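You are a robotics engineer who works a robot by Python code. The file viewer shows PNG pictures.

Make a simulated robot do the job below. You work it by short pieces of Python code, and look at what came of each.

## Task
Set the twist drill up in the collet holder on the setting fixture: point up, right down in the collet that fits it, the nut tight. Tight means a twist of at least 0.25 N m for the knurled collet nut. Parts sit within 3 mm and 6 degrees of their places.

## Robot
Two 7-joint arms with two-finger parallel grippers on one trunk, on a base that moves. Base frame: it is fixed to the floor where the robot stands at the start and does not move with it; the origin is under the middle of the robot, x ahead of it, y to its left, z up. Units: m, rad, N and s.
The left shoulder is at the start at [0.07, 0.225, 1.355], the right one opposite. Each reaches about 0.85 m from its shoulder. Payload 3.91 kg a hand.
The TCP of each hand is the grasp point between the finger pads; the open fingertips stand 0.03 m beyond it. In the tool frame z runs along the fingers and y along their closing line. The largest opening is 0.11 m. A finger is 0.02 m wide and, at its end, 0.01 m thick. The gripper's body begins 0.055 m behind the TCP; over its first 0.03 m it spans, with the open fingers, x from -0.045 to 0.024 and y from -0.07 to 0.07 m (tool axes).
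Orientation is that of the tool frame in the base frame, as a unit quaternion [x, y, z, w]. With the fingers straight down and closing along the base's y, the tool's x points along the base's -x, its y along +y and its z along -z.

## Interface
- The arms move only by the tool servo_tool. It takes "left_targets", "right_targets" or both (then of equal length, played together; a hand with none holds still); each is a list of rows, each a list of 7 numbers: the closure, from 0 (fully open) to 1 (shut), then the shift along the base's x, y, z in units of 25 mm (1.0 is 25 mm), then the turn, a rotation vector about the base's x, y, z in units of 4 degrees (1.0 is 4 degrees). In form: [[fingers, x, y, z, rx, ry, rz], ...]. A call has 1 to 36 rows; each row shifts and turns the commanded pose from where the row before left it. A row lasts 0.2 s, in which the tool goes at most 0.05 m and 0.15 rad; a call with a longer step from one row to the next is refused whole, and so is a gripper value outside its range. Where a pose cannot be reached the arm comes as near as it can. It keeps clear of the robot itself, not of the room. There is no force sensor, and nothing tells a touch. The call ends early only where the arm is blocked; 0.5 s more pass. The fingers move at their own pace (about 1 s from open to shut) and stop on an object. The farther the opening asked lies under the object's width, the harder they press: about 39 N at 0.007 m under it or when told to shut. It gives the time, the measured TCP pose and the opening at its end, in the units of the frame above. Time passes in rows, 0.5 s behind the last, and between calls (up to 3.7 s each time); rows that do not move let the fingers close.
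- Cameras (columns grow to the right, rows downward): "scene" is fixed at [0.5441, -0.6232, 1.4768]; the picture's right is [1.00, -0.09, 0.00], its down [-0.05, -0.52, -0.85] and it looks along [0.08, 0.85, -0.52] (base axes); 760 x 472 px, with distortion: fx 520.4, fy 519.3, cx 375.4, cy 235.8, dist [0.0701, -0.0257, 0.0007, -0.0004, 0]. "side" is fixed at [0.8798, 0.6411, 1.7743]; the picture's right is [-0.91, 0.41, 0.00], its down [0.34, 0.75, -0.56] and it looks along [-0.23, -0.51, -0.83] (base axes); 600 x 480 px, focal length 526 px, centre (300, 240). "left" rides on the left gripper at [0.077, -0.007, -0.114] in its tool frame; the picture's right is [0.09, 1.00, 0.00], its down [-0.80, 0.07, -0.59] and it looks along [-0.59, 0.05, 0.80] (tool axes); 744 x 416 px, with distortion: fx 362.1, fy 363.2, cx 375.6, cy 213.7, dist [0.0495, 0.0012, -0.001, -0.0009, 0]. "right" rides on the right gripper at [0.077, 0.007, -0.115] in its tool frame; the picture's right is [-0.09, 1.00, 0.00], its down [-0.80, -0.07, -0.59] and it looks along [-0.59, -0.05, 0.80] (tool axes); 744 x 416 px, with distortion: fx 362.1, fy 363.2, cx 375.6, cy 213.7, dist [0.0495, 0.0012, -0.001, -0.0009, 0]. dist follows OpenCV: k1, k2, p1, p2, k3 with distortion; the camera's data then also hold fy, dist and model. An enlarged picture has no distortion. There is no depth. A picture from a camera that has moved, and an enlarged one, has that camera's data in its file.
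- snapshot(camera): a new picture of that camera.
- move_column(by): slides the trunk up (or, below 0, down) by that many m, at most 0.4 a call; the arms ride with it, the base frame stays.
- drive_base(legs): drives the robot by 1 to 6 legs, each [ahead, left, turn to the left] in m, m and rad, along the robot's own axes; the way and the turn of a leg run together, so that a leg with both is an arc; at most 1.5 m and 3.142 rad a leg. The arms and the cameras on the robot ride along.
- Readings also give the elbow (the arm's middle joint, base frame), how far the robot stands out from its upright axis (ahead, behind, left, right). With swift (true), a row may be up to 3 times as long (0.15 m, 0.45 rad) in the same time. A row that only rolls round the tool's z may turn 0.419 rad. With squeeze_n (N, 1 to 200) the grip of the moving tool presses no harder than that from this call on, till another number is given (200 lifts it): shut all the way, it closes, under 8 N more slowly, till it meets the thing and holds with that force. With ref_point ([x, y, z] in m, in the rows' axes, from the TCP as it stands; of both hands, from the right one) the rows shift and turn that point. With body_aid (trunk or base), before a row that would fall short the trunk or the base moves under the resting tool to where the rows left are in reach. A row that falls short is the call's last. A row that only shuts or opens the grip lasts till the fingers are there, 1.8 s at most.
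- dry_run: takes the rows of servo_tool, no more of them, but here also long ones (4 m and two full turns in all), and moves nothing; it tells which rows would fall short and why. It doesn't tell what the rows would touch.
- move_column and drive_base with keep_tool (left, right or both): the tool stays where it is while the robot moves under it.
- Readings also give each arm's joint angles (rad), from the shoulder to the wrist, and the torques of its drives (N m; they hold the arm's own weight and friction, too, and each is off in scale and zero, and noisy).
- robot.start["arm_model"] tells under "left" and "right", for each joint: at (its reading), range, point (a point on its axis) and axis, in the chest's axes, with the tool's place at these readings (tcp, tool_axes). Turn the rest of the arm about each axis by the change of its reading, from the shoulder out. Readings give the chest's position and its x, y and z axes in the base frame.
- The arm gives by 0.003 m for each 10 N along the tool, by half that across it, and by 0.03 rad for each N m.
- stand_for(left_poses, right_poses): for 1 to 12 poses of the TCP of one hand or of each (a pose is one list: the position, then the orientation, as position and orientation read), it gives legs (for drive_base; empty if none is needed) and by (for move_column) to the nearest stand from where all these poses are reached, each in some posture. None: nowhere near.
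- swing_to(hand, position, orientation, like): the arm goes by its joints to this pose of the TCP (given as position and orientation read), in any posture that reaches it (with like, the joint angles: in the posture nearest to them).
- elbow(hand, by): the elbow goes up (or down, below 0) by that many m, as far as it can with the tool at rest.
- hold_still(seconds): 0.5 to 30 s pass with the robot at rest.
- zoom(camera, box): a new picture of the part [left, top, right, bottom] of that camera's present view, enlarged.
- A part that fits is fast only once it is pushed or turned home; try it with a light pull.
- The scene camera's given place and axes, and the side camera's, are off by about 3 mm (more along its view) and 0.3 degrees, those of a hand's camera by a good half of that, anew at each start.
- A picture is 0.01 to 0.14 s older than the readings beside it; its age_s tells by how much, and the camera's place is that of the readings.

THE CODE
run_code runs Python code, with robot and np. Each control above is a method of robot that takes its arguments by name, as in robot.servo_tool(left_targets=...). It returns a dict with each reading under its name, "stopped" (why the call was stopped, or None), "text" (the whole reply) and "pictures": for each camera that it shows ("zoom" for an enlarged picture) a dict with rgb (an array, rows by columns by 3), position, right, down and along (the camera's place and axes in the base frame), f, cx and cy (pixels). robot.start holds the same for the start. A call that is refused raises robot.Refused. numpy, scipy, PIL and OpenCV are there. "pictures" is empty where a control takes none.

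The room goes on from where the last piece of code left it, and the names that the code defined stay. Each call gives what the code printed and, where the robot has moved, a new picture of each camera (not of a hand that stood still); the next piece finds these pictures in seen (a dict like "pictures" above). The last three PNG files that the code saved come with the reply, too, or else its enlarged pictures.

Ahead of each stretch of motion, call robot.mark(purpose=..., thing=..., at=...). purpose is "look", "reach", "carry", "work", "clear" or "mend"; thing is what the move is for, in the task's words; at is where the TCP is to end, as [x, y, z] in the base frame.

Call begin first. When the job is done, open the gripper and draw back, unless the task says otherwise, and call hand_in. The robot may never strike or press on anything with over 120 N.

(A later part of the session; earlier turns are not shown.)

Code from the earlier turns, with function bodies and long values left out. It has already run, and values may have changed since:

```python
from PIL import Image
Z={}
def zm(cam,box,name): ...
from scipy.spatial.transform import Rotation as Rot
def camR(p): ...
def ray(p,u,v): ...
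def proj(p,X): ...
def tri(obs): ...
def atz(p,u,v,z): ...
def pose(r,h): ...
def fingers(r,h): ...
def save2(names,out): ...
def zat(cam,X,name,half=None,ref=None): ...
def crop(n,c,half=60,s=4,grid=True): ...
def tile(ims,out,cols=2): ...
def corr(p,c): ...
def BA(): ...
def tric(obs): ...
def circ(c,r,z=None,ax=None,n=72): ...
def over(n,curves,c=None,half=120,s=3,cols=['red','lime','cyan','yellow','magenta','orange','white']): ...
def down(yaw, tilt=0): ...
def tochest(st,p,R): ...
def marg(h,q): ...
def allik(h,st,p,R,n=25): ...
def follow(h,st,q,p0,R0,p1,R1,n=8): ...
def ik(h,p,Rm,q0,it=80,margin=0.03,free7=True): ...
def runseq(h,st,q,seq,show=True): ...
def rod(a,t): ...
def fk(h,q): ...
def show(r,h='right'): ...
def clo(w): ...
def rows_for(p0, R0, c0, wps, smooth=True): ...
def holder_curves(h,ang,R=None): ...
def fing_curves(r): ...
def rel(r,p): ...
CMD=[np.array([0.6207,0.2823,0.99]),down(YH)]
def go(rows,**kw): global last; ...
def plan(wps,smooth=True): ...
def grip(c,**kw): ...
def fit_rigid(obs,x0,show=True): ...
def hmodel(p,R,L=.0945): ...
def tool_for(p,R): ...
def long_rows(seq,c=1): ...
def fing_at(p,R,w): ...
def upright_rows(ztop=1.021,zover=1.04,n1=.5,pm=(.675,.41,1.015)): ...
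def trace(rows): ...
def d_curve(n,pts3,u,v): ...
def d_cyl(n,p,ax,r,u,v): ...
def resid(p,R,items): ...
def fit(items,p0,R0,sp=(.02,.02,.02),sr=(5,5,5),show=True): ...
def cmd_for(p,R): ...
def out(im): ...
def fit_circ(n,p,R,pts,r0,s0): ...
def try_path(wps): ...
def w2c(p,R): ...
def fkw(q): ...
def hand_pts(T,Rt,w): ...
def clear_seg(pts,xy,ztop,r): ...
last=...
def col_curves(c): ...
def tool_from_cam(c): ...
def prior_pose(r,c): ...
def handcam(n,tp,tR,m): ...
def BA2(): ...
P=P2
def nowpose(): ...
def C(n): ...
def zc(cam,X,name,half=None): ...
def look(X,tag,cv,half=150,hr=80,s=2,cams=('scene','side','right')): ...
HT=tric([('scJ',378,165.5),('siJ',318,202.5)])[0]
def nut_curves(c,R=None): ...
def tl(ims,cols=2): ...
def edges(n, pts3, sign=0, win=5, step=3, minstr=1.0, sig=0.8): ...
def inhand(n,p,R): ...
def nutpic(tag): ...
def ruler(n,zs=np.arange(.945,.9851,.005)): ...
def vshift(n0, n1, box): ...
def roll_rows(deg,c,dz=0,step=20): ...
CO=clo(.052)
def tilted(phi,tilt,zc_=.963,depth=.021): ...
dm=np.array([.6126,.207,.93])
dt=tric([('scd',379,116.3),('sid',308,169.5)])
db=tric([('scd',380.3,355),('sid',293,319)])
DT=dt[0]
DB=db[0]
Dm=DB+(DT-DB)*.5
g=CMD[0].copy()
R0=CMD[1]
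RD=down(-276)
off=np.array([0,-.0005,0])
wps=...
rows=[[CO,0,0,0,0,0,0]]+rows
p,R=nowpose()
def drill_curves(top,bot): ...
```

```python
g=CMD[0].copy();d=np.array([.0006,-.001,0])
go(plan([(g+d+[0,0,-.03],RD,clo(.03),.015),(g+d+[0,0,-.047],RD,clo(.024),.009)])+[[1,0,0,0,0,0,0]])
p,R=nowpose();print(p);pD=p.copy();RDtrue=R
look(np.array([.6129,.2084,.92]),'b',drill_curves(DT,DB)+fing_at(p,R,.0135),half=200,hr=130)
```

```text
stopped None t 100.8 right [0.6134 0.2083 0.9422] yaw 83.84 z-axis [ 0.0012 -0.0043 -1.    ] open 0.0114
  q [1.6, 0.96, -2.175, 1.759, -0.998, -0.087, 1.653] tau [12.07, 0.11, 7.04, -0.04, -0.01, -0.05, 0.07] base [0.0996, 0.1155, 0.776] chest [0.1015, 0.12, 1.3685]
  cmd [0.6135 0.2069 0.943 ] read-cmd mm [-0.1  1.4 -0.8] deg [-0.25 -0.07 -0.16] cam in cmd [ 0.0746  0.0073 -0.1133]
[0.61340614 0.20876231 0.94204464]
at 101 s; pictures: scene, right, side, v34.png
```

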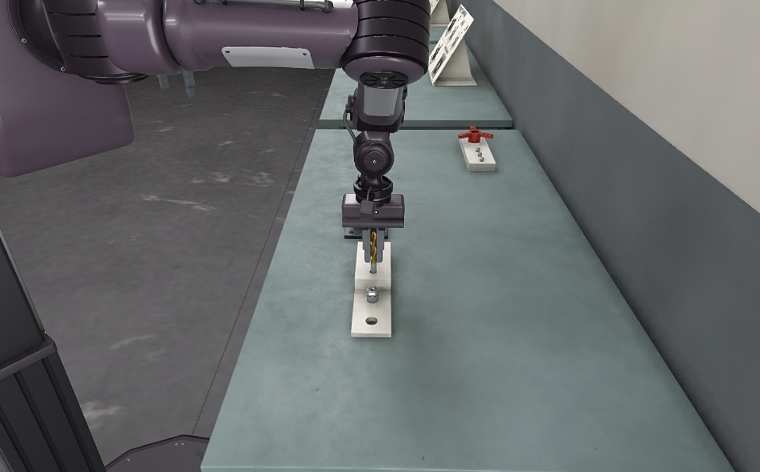

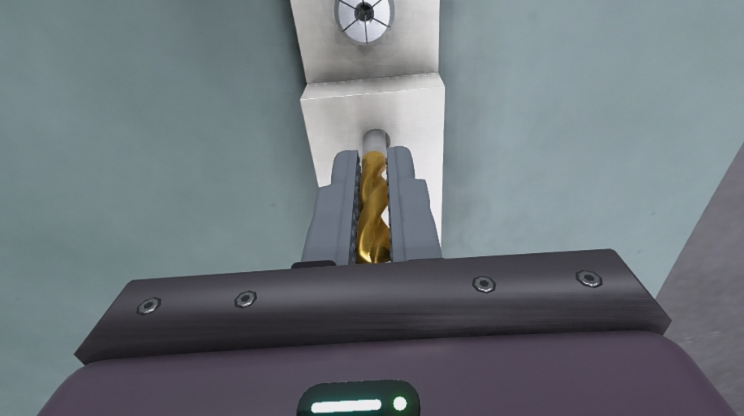

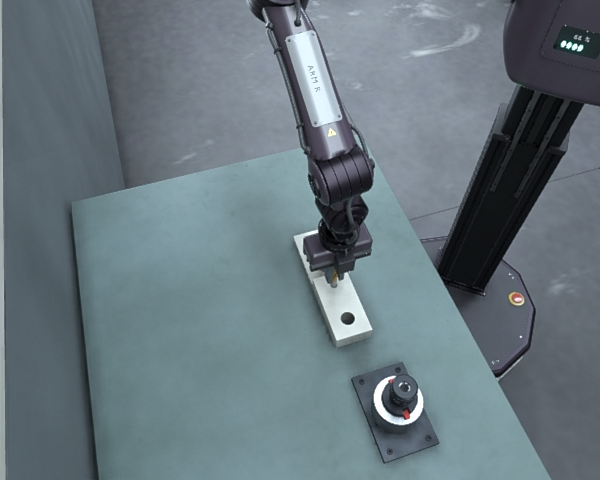

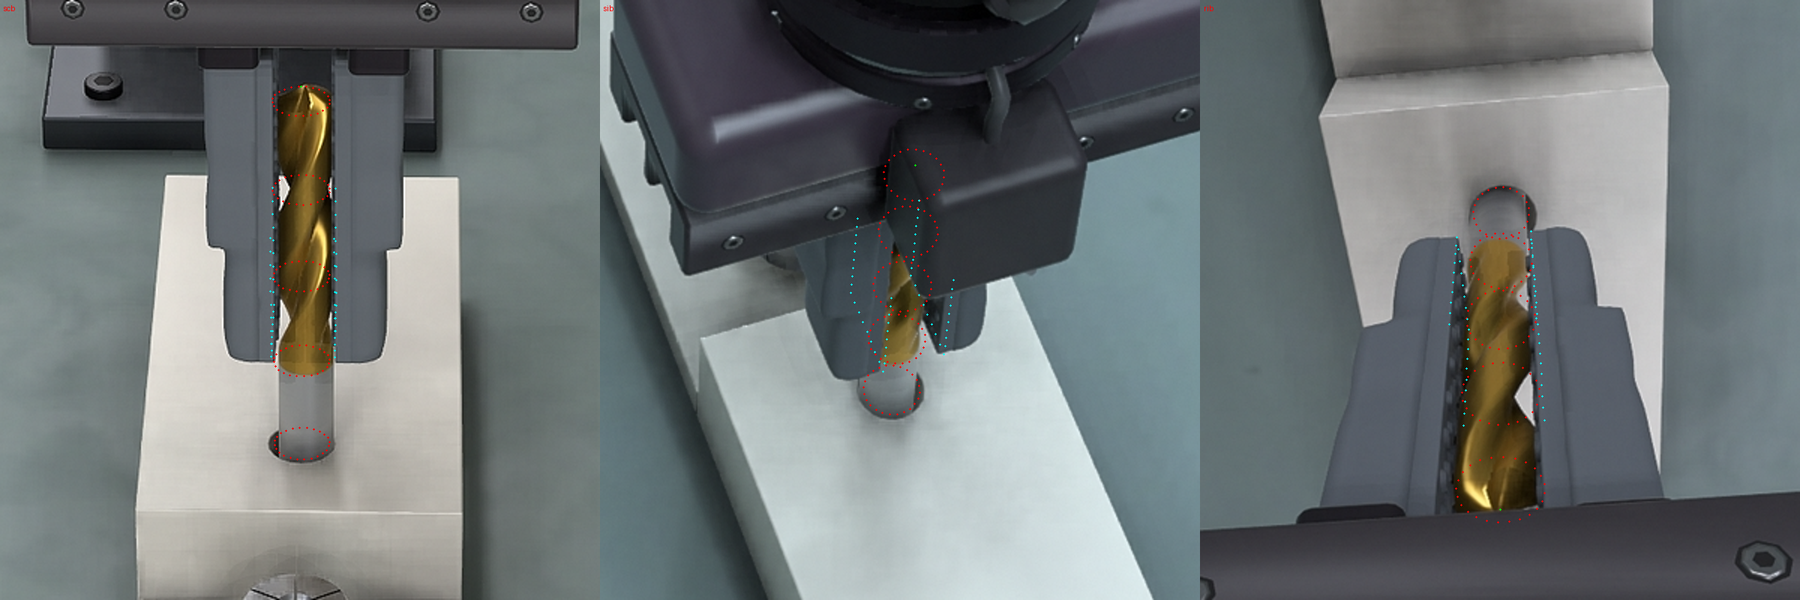

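```python
g=CMD[0].copy();RI=down(-186.2);e=np.array([.6205,.4583,1.074])
robot.mark(purpose='carry',thing='twist drill',at=[.6205,.459,1.018])
rows=try_path([(g+[0,0,.02],RD,1,.01),(g+[0,0,.05],RD,1,.015),(np.array([.616,.30,1.06]),down(-240),1,.028),(np.array([.62,.40,1.087]),down(-203),1,.025),(e+[0,-.003,.012],RI,1,.02),(e,RI,1,.007)])
go(rows);print(last['right_elbow'])
p,R=nowpose();print(p)
top=p+R.apply([0,0,-.0315]);bot=p+R.apply([0,0,.091])
NT=np.array([.6203,.4591,.9745])
cv=drill_curves(top,bot)+nut_curves(NT)[:2]
zc('scene',NT+[0,0,.04],'scc');zc('side',NT+[0,0,.01],'sic');zc('right',NT+[0,0,.015],'ric',half=60)
tl([over('scc',cv,half=150,s=2,c=proj(C('scc'),NT+[0,0,.035])[0]),over('sic',cv,half=150,s=2,c=proj(C('sic'),NT+[0,0,.01])[0]),over('ric',cv,half=150,s=2,c=proj(C('ric'),NT+[0,0,.015])[0])],3)
```

```text
21 every row is in reach
stopped None t 106.0 right [0.6219 0.4577 1.0722] yaw 173.58 z-axis [ 0.0019 -0.0021 -1.    ] open 0.0112
  q [1.801, 0.18, -2.204, 1.059, -1.147, 0.476, 0.227] tau [18.86, 0.94, 5.76, -3.82, 0.06, 0.06, 0.05] base [0.0996, 0.1155, 0.776] chest [0.1019, 0.1232, 1.3693]
  cmd [0.6205 0.4583 1.074 ] read-cmd mm [ 1.4 -0.6 -1.8] deg [-0.12 -0.11 -0.22] cam in cmd [ 0.078   0.006  -0.1131]
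[0.543, 0.1829, 1.4224]
[0.62174078 0.45829733 1.07244798]
at 106 s; pictures: scene, right, side, v35.png
```

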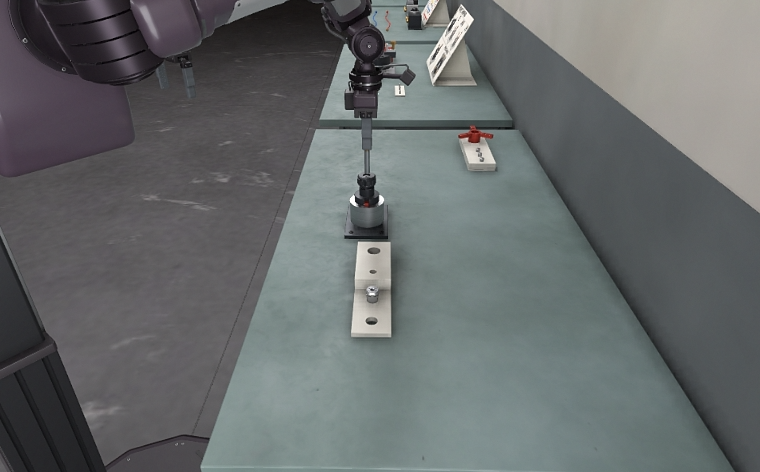

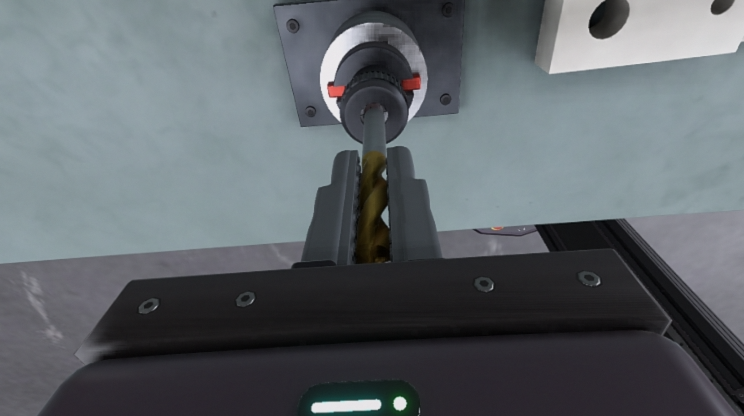

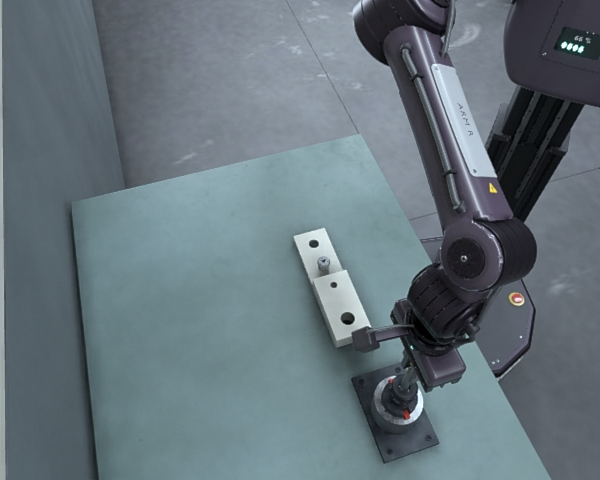

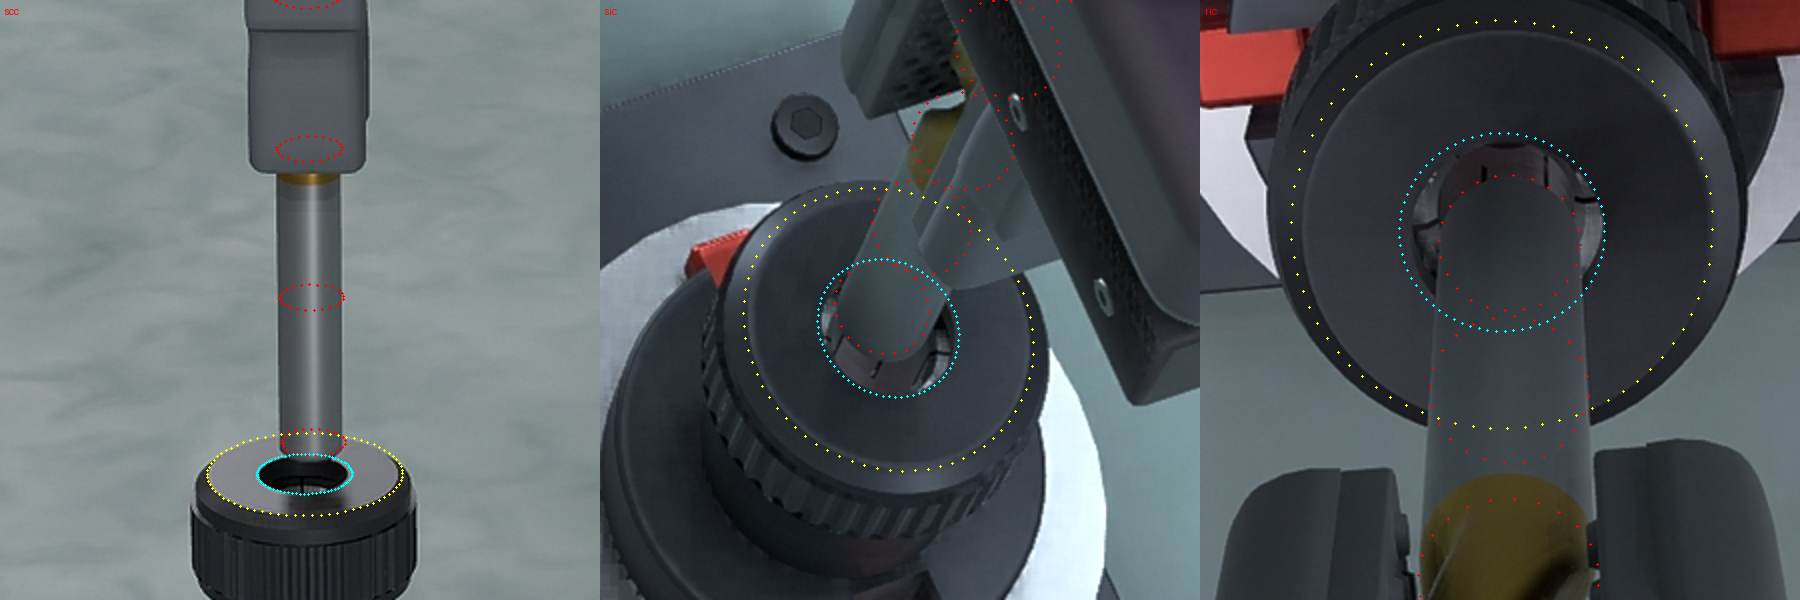

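```python
g=CMD[0].copy();d=np.array([-.0009,.0001,0])
go(plan([(g+d+[0,0,-.006],RI,1,.003),(g+d+[0,0,-.022],RI,1,.004)]))
p,R=nowpose();print(p)
zc('scene',NT+[0,0,.04],'sce');zc('right',NT+[0,0,.015],'rie',half=60)
print('hand moved',vshift('scc','sce',(345,120,420,180)))
tl([crop('sce',proj(C('sce'),NT+[0,0,.025])[0],110,3),crop('rie',proj(C('rie'),NT)[0],110,3)])
```

```text
stopped None t 108.0 right [0.6204 0.4586 1.0515] yaw 173.58 z-axis [ 0.0018 -0.0041 -1.    ] open 0.0112
  q [1.758, 0.169, -2.21, 1.037, -1.121, 0.456, 0.229] tau [18.82, 0.68, 5.62, -3.64, 0.07, -0.11, 0.11] base [0.0996, 0.1155, 0.776] chest [0.1019, 0.1233, 1.3693]
  cmd [0.6196 0.4584 1.052 ] read-cmd mm [ 0.8  0.2 -0.5] deg [-0.24 -0.1  -0.22] cam in cmd [ 0.0784  0.0054 -0.114 ]
[0.62071978 0.45914041 1.05160076]
hand moved (-1.02, np.float64(-22.0), 0.969)
at 108 s; pictures: scene, right, side, v36.png
```

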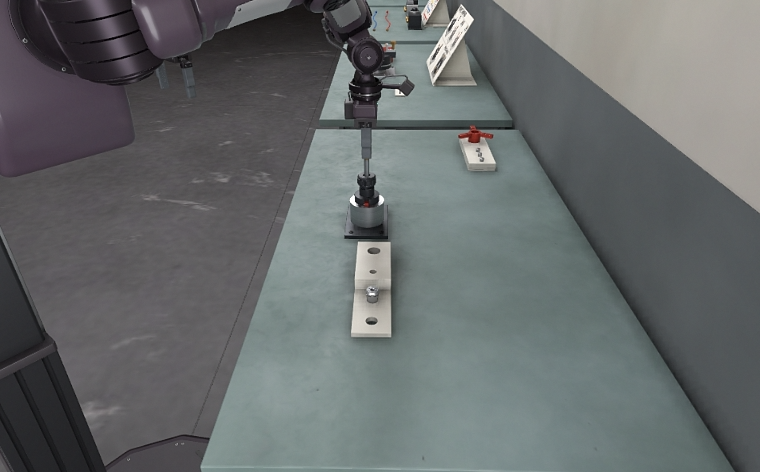

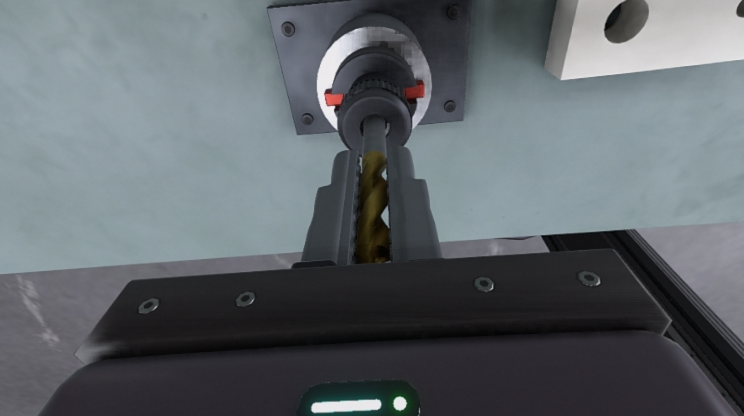

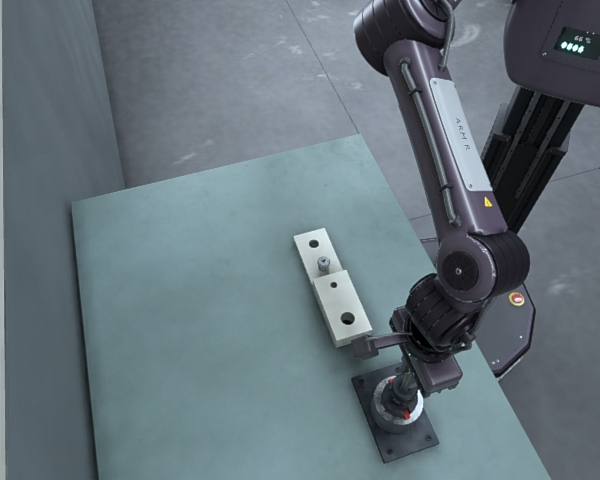

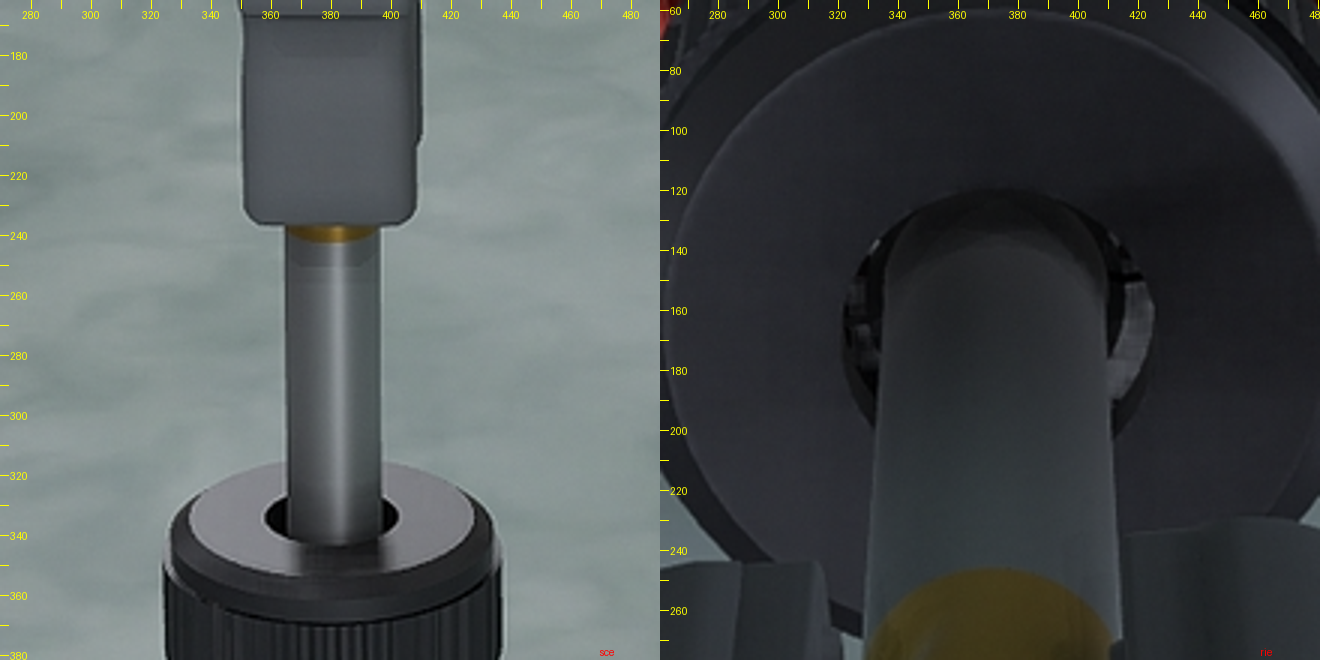

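```python
g=CMD[0].copy()
go(plan([(g+[0,0,-.024],RI,1,.006),(g+[0,0,-.0345],RI,1,.0027)]))
p,R=nowpose();print(p)
zc('scene',NT+[0,0,.04],'scf');zc('right',NT+[0,0,.015],'rif',half=60)
print('hand moved',vshift('sce','scf',(345,150,420,232)))
tl([crop('scf',proj(C('scf'),NT+[0,0,.025])[0],110,3),crop('rif',proj(C('rif'),NT)[0],110,3)])
```

```text
stopped None t 110.1 right [0.6205 0.4587 1.0191] yaw 173.58 z-axis [ 0.0019 -0.0021 -1.    ] open 0.0112
  q [1.689, 0.147, -2.224, 0.983, -1.082, 0.435, 0.222] tau [15.41, 0.22, 4.18, -2.97, 0.31, -0.17, 0.05] base [0.0996, 0.1155, 0.776] chest [0.1005, 0.121, 1.3674]
  cmd [0.6196 0.4584 1.0175] read-cmd mm [0.9 0.3 1.6] deg [-0.12 -0.11 -0.22] cam in cmd [ 0.0779  0.0055 -0.1156]
[0.62043227 0.45916473 1.01897892]
hand moved (-0.44, np.float64(-33.28), 0.952)
at 110 s; pictures: scene, right, side, v37.png
```

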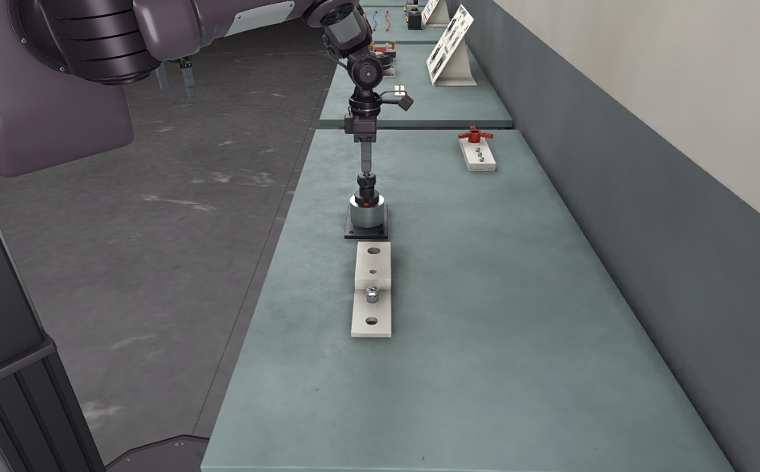

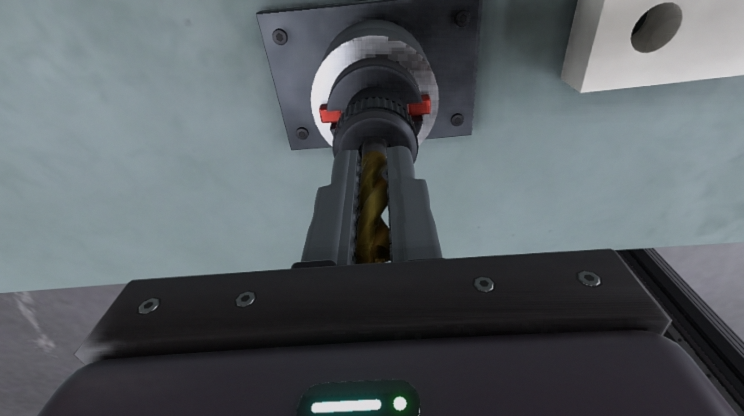

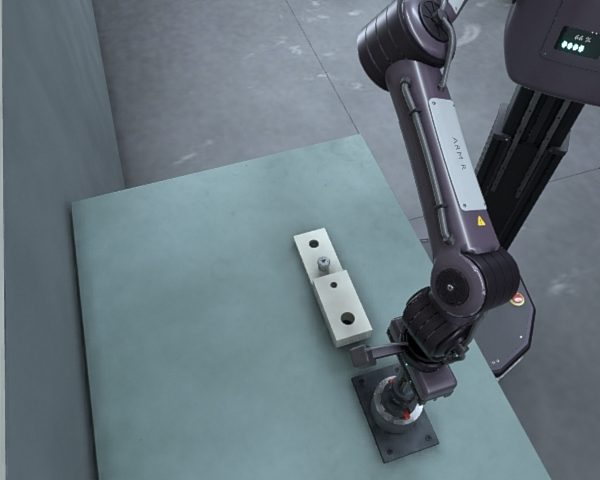

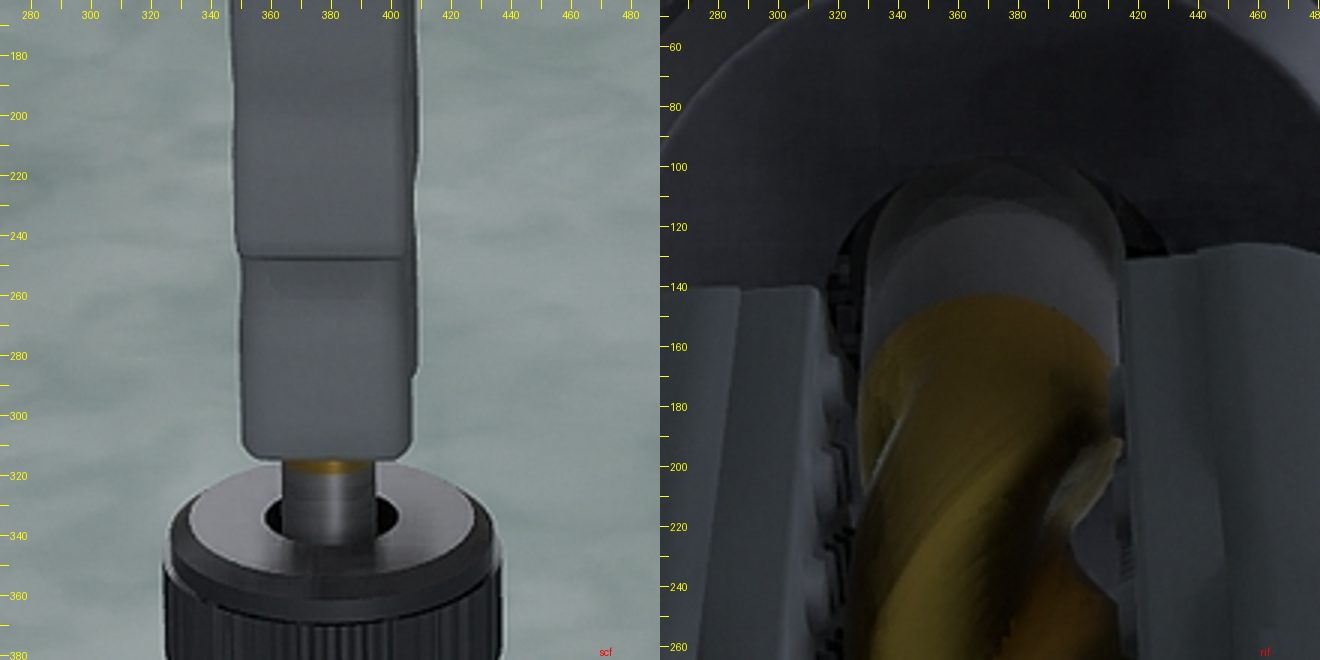

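```python
AXIS=np.array([.6202,.4591]);OFT=np.array([.0005,.0006,-.0004]);TIPZ=1.051
def tpose(phi,tilt,zc_,depth=.021):
    R=down(phi,-tilt)
    if R.apply([1,0,0])[2]<-1e-9:R=down(phi,tilt)
    return np.r_[AXIS,zc_]-R.apply([0,0,depth])-OFT,R
def rows_through(poses,c):
    p,R=CMD;o=[]
    for p1,R1 in poses:
        o.append([float(c)]+[float(x) for x in (p1-p)/.025]+[float(x) for x in np.degrees((R1*R.inv()).as_rotvec())/4]);p,R=p1,R1
    return o
def drill_clear(p,R):
    X=R.inv().apply(np.c_[np.tile(AXIS,(40,1)),np.linspace(.975,TIPZ,40)]-(p+OFT));m=9
    for lo,hi in[([-.045,-.07,-.085],[.024,.07,-.055]),([-.05,-.05,-.2],[.045,.05,-.085]),([.045,-.02,-.135],[.1,.03,-.092])]:
        m=min(m,np.linalg.norm(np.maximum(0,np.maximum(np.array(lo)-X,X-np.array(hi))),axis=1).min())
    return m-.006
def ease(n):
    w=np.ones(n);w[0]=w[-1]=.5;return np.cumsum(w)/w.sum()
PH0=-38;zc0=CMD[0][2]+OFT[2]-.021;ZC=.9638
poses=[(CMD[0],down(-186.2+(PH0+186.2)*s)) for s in ease(8)]
for t,z in[(3,0),(10,0),(17,.08),(23,.25),(27,.5),(28,.75),(28,.93),(28,1)]:poses.append(tpose(PH0,t,zc0+(ZC-zc0)*z))
print([round(1e3*drill_clear(*q)) for q in poses])
CO2=clo(.054)
rowsA=[[CO2,0,0,0,0,0,0]]+rows_through(poses,CO2)
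cone=[tpose(PH0-155*s,28,ZC) for s in ease(19)]
print(robot.dry_run(right_targets=rows_through(poses+cone,CO2))['text'])
```

```text
[15, 15, 15, 15, 15, 15, 15, 15, 15, 16, 15, 12, 9, 9, 9, 9]
every row is in reach
at 110 s; pictures: scene, side
```

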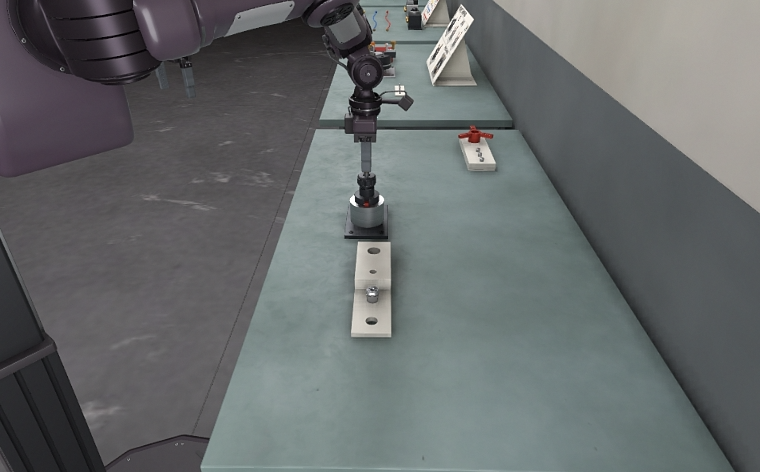

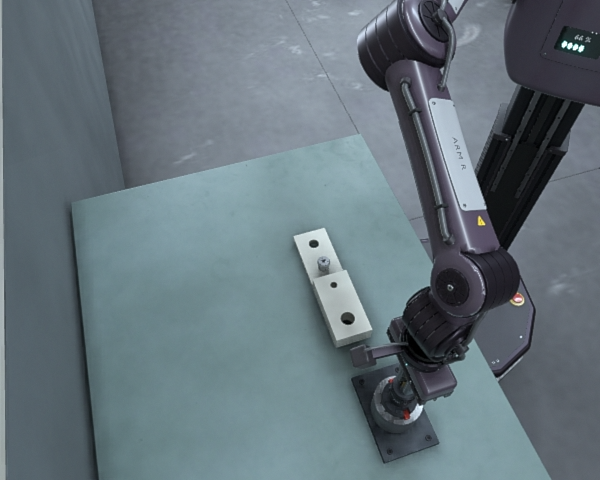

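```python
robot.mark(purpose='reach',thing='collet nut',at=[float(x) for x in poses[-1][0]+OFT])
go(rowsA);print(last['right_elbow'])
p,R=nowpose();print(p,'grip point',p+R.apply([0,0,.021]))
cv=nut_curves(NT)+fing_at(p,R,.0555)+drill_curves(np.r_[AXIS,TIPZ],np.r_[AXIS,.975])
zc('scene',NT+[0,0,.03],'scg');zc('side',NT+[0,0,.03],'sig');zc('right',NT+[0,0,-.005],'rig',half=100)
tl([over('scg',cv,half=170,s=2,c=proj(C('scg'),NT+[0,0,.03])[0]),over('sig',cv,half=170,s=2,c=proj(C('sig'),NT+[0,0,.02])[0]),over('rig',cv,half=170,s=2,c=proj(C('rig'),NT)[0])],3)
```

```text
stopped None t 114.6 right [0.6276 0.4525 0.9822] yaw -38.07 z-axis [-0.3726  0.2885 -0.882 ] open 0.0536
  q [1.524, 0.382, -2.1, 0.93, -0.796, 0.696, -2.505] tau [18.61, 0.9, 6.4, -1.94, 0.53, 0.32, 0.12] base [0.0996, 0.1155, 0.776] chest [0.1019, 0.1215, 1.3644]
  cmd [0.6275 0.4524 0.9827] read-cmd mm [ 0.1  0.1 -0.5] deg [-0.03  0.17  0.  ] cam in cmd [ 0.0762  0.009  -0.1149]
[0.5769, 0.1331, 1.3407]
[0.62859053 0.45279569 0.98254709] grip point [0.62076037 0.45883764 0.96402188]
at 115 s; pictures: scene, right, side, v38.png
```

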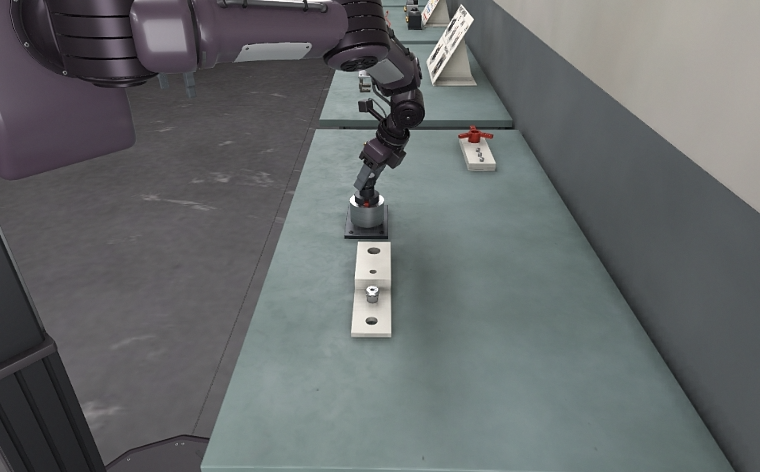

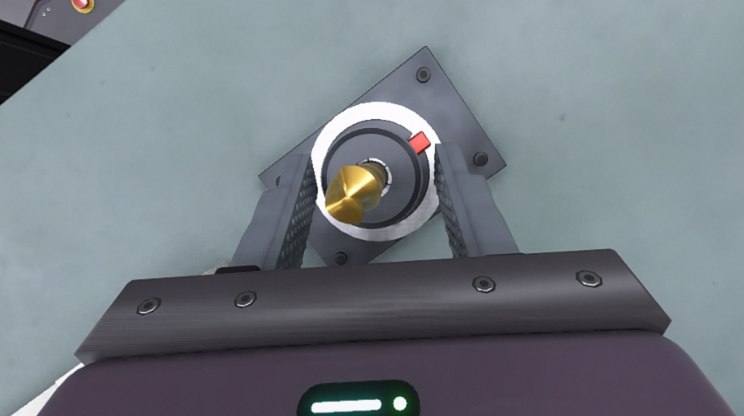

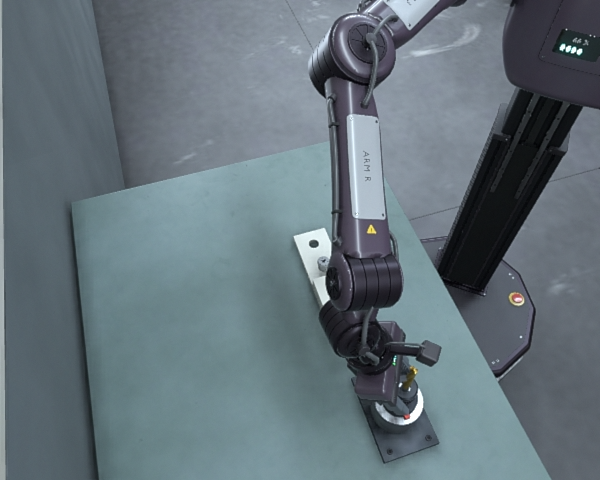

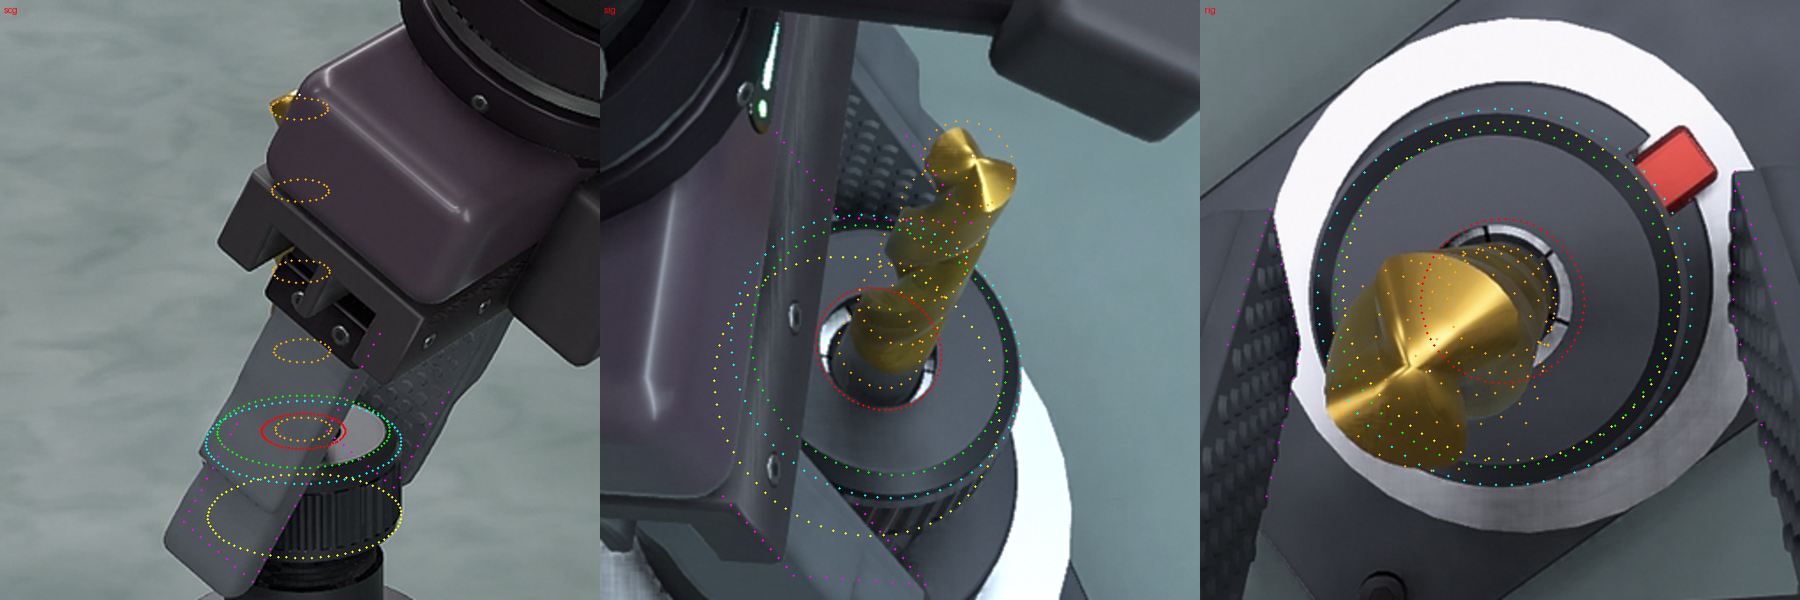

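```python
OFT=np.array([.0012,.0012,-.0004])
robot.mark(purpose='work',thing='collet nut',at=[float(x) for x in tpose(-193,28,ZC)[0]+OFT])
ST_={'phi':PH0,'z':ZC}
def cone_rows(to,c,follow=True,step=8.2):
    a=ST_['phi'];z0=ST_['z'];dz=(to-a)/360*.0015 if follow else 0;n=int(np.ceil(abs(to-a)/step))+1
    ST_['phi']=to;ST_['z']=z0+dz
    return rows_through([tpose(a+(to-a)*s,28,z0+dz*s) for s in ease(n)],c)
def tw():
    return last['right_joint torques'][6]
r0=rows_through([tpose(PH0,28,ZC)],clo(.05))
go(r0+[[1,0,0,0,0,0,0]])
go(cone_rows(-115,1))
if tw()<.3:go(cone_rows(-193,1))
def nutlook(tag):
    zc('scene',HT,'n'+tag);zc('right',NT,'ri'+tag,half=100)
    im=Image.fromarray(Z['ri'+tag]['rgb']).crop((164,0,581,417)).resize((840,840),Image.BICUBIC)
    tl([ruler('n'+tag),im])
nutlook('h');print(vshift('nZ','nh',(315,185,340,262)),vshift('nZ','nh',(428,195,445,262)))
```

```text
stopped None t 115.8 right [0.6261 0.4528 0.982 ] yaw -38.33 z-axis [-0.3725  0.2873 -0.8824] open 0.0411
  q [1.525, 0.384, -2.096, 0.937, -0.798, 0.689, -2.498] tau [18.88, 0.28, 6.08, -2.89, 0.59, 0.2, 0.14] base [0.0996, 0.1155, 0.776] chest [0.1016, 0.1214, 1.3644]
  cmd [0.6268 0.4518 0.9827] read-cmd mm [-0.7  1.  -0.7] deg [-0.19  0.23 -0.18] cam in cmd [ 0.0763  0.0087 -0.1141]
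stopped None t 118.3 right [0.6167 0.4491 0.9818] yaw -115.13 z-axis [ 0.2032  0.4254 -0.8819] open 0.0411
  q [1.332, 0.644, -1.707, 1.504, -0.808, -0.382, -1.211] tau [13.7, 0.42, 7.66, 1.77, 0.48, 0.28, 0.12] base [0.0996, 0.1155, 0.776] chest [0.1019, 0.1216, 1.3645]
  cmd [0.6148 0.449  0.9824] read-cmd mm [ 1.9  0.1 -0.6] deg [ 0.05 -0.21 -0.22] cam in cmd [ 0.077   0.0088 -0.1139]
stopped None t 121.0 right [0.6107 0.4605 0.9817] yaw 166.82 z-axis [ 0.4623 -0.106  -0.8804] open 0.0411
  q [1.295, 0.08, -1.585, 0.859, -1.47, -0.668, 0.241] tau [15.96, -1.64, 5.48, 1.55, -0.37, 0.37, 0.08] base [0.0996, 0.1155, 0.776] chest [0.1023, 0.122, 1.3689]
  cmd [0.6094 0.4601 0.9821] read-cmd mm [ 1.3  0.4 -0.4] deg [ 0.04 -0.33 -0.12] cam in cmd [ 0.0778  0.007  -0.1146]
(-0.05, np.float64(-1.35), 0.618) (-0.1, np.float64(-1.04), 0.99)
at 121 s; pictures: scene, right, side, v39.png
```

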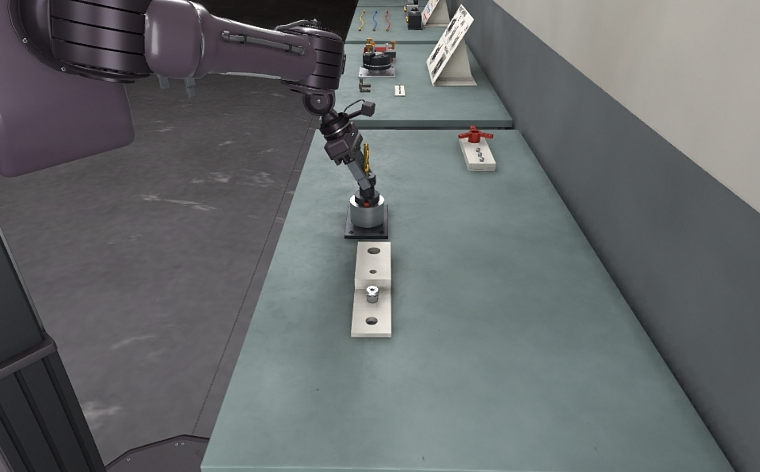

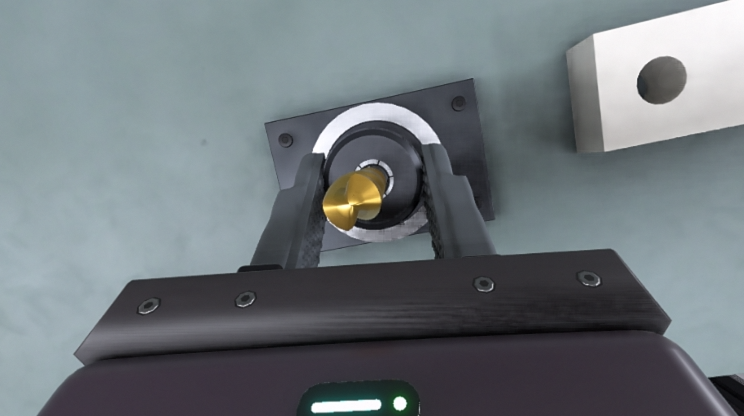

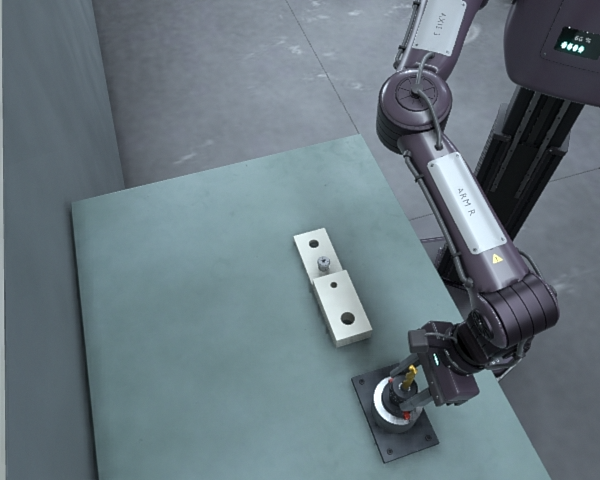

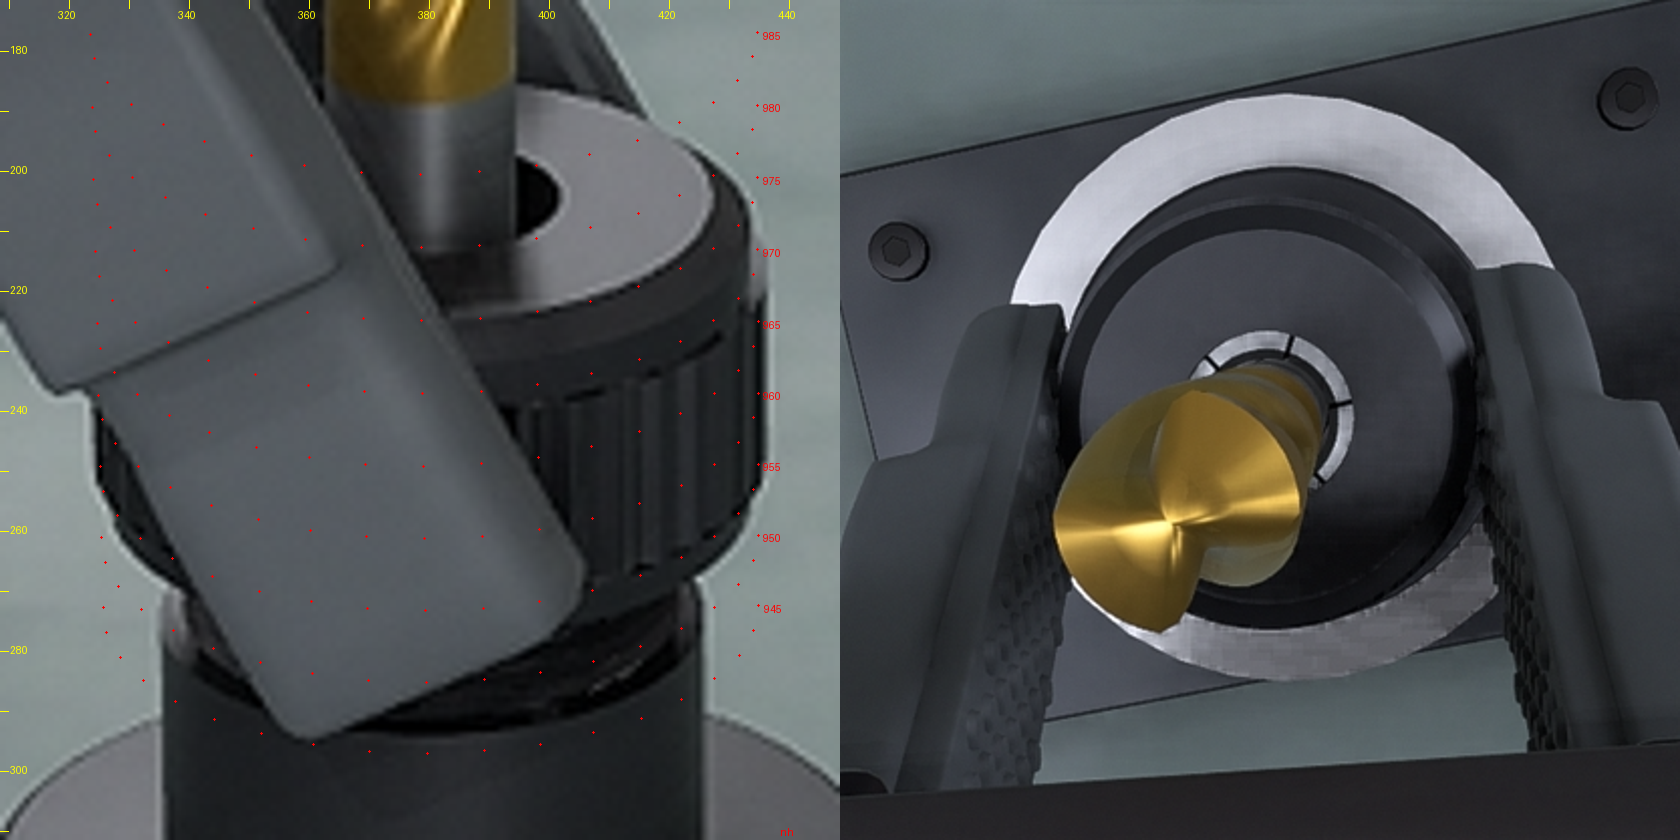

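```python
CO2=clo(.053)
go([[CO2,0,0,0,0,0,0]]+cone_rows(-38,CO2,follow=False,step=8.4)+[[1,0,0,0,0,0,0]])
for to in(-95,-140,-185):
    go(cone_rows(to,1))
    if tw()>.3 or last['stopped']:break
print(ST_)
nutlook('i');print(vshift('nh','ni',(396,185,445,262)))
```

```text
stopped None t 127.0 right [0.6258 0.4527 0.9813] yaw -37.82 z-axis [-0.3739  0.2858 -0.8824] open 0.0418
  q [1.564, 0.374, -2.21, 0.97, -0.668, 0.731, -2.398] tau [18.43, 0.79, 5.95, -3.35, 0.73, 0.42, 0.1] base [0.0996, 0.1155, 0.776] chest [0.1026, 0.1217, 1.3671]
  cmd [0.6268 0.4518 0.9821] read-cmd mm [-1.   0.9 -0.8] deg [-0.1   0.16  0.28] cam in cmd [ 0.0759  0.0089 -0.114 ]
stopped None t 129.0 right [0.619  0.4485 0.9817] yaw -95.35 z-axis [ 0.0439  0.4704 -0.8814] open 0.0418
  q [1.445, 0.653, -1.901, 1.452, -0.658, -0.098, -1.504] tau [15.11, 1.67, 8.23, 1.26, 0.39, 0.2, 0.12] base [0.0996, 0.1156, 0.776] chest [0.1028, 0.124, 1.371]
  cmd [0.6181 0.4481 0.9819] read-cmd mm [ 0.9  0.4 -0.2] deg [ 0.19 -0.01 -0.35] cam in cmd [ 0.0768  0.0077 -0.1143]
stopped None t 130.8 right [0.6127 0.4513 0.9812] yaw -140.23 z-axis [ 0.3659  0.3098 -0.8776] open 0.0418
  q [1.36, 0.511, -1.756, 1.459, -0.955, -0.565, -0.66] tau [14.65, 0.95, 7.89, 2.41, -0.21, 0.0, 0.16] base [0.0997, 0.1155, 0.776] chest [0.1055, 0.1237, 1.3706]
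  cmd [0.6114 0.4516 0.9817] read-cmd mm [ 1.3 -0.3 -0.5] deg [ 0.57 -0.37 -0.12] cam in cmd [ 0.0761  0.0074 -0.1137]
stopped None t 132.5 right [0.6107 0.4577 0.9809] yaw 174.8 z-axis [ 0.4704 -0.0345 -0.8818] open 0.0418
  q [1.278, 0.161, -1.569, 0.993, -1.424, -0.709, 0.133] tau [15.69, -1.42, 6.32, 2.12, -0.68, -0.02, 0.17] base [0.0996, 0.1155, 0.776] chest [0.1027, 0.1219, 1.3699]
  cmd [0.6092 0.4588 0.9815] read-cmd mm [ 1.5 -1.1 -0.6] deg [ 0.41 -0.17  0.02] cam in cmd [ 0.0785  0.0075 -0.1141]
{'phi': -185, 'z': 0.9625416666666666}
(-0.39, np.float64(-0.42), 0.943)
at 132 s; pictures: scene, right, side, v40.png
```

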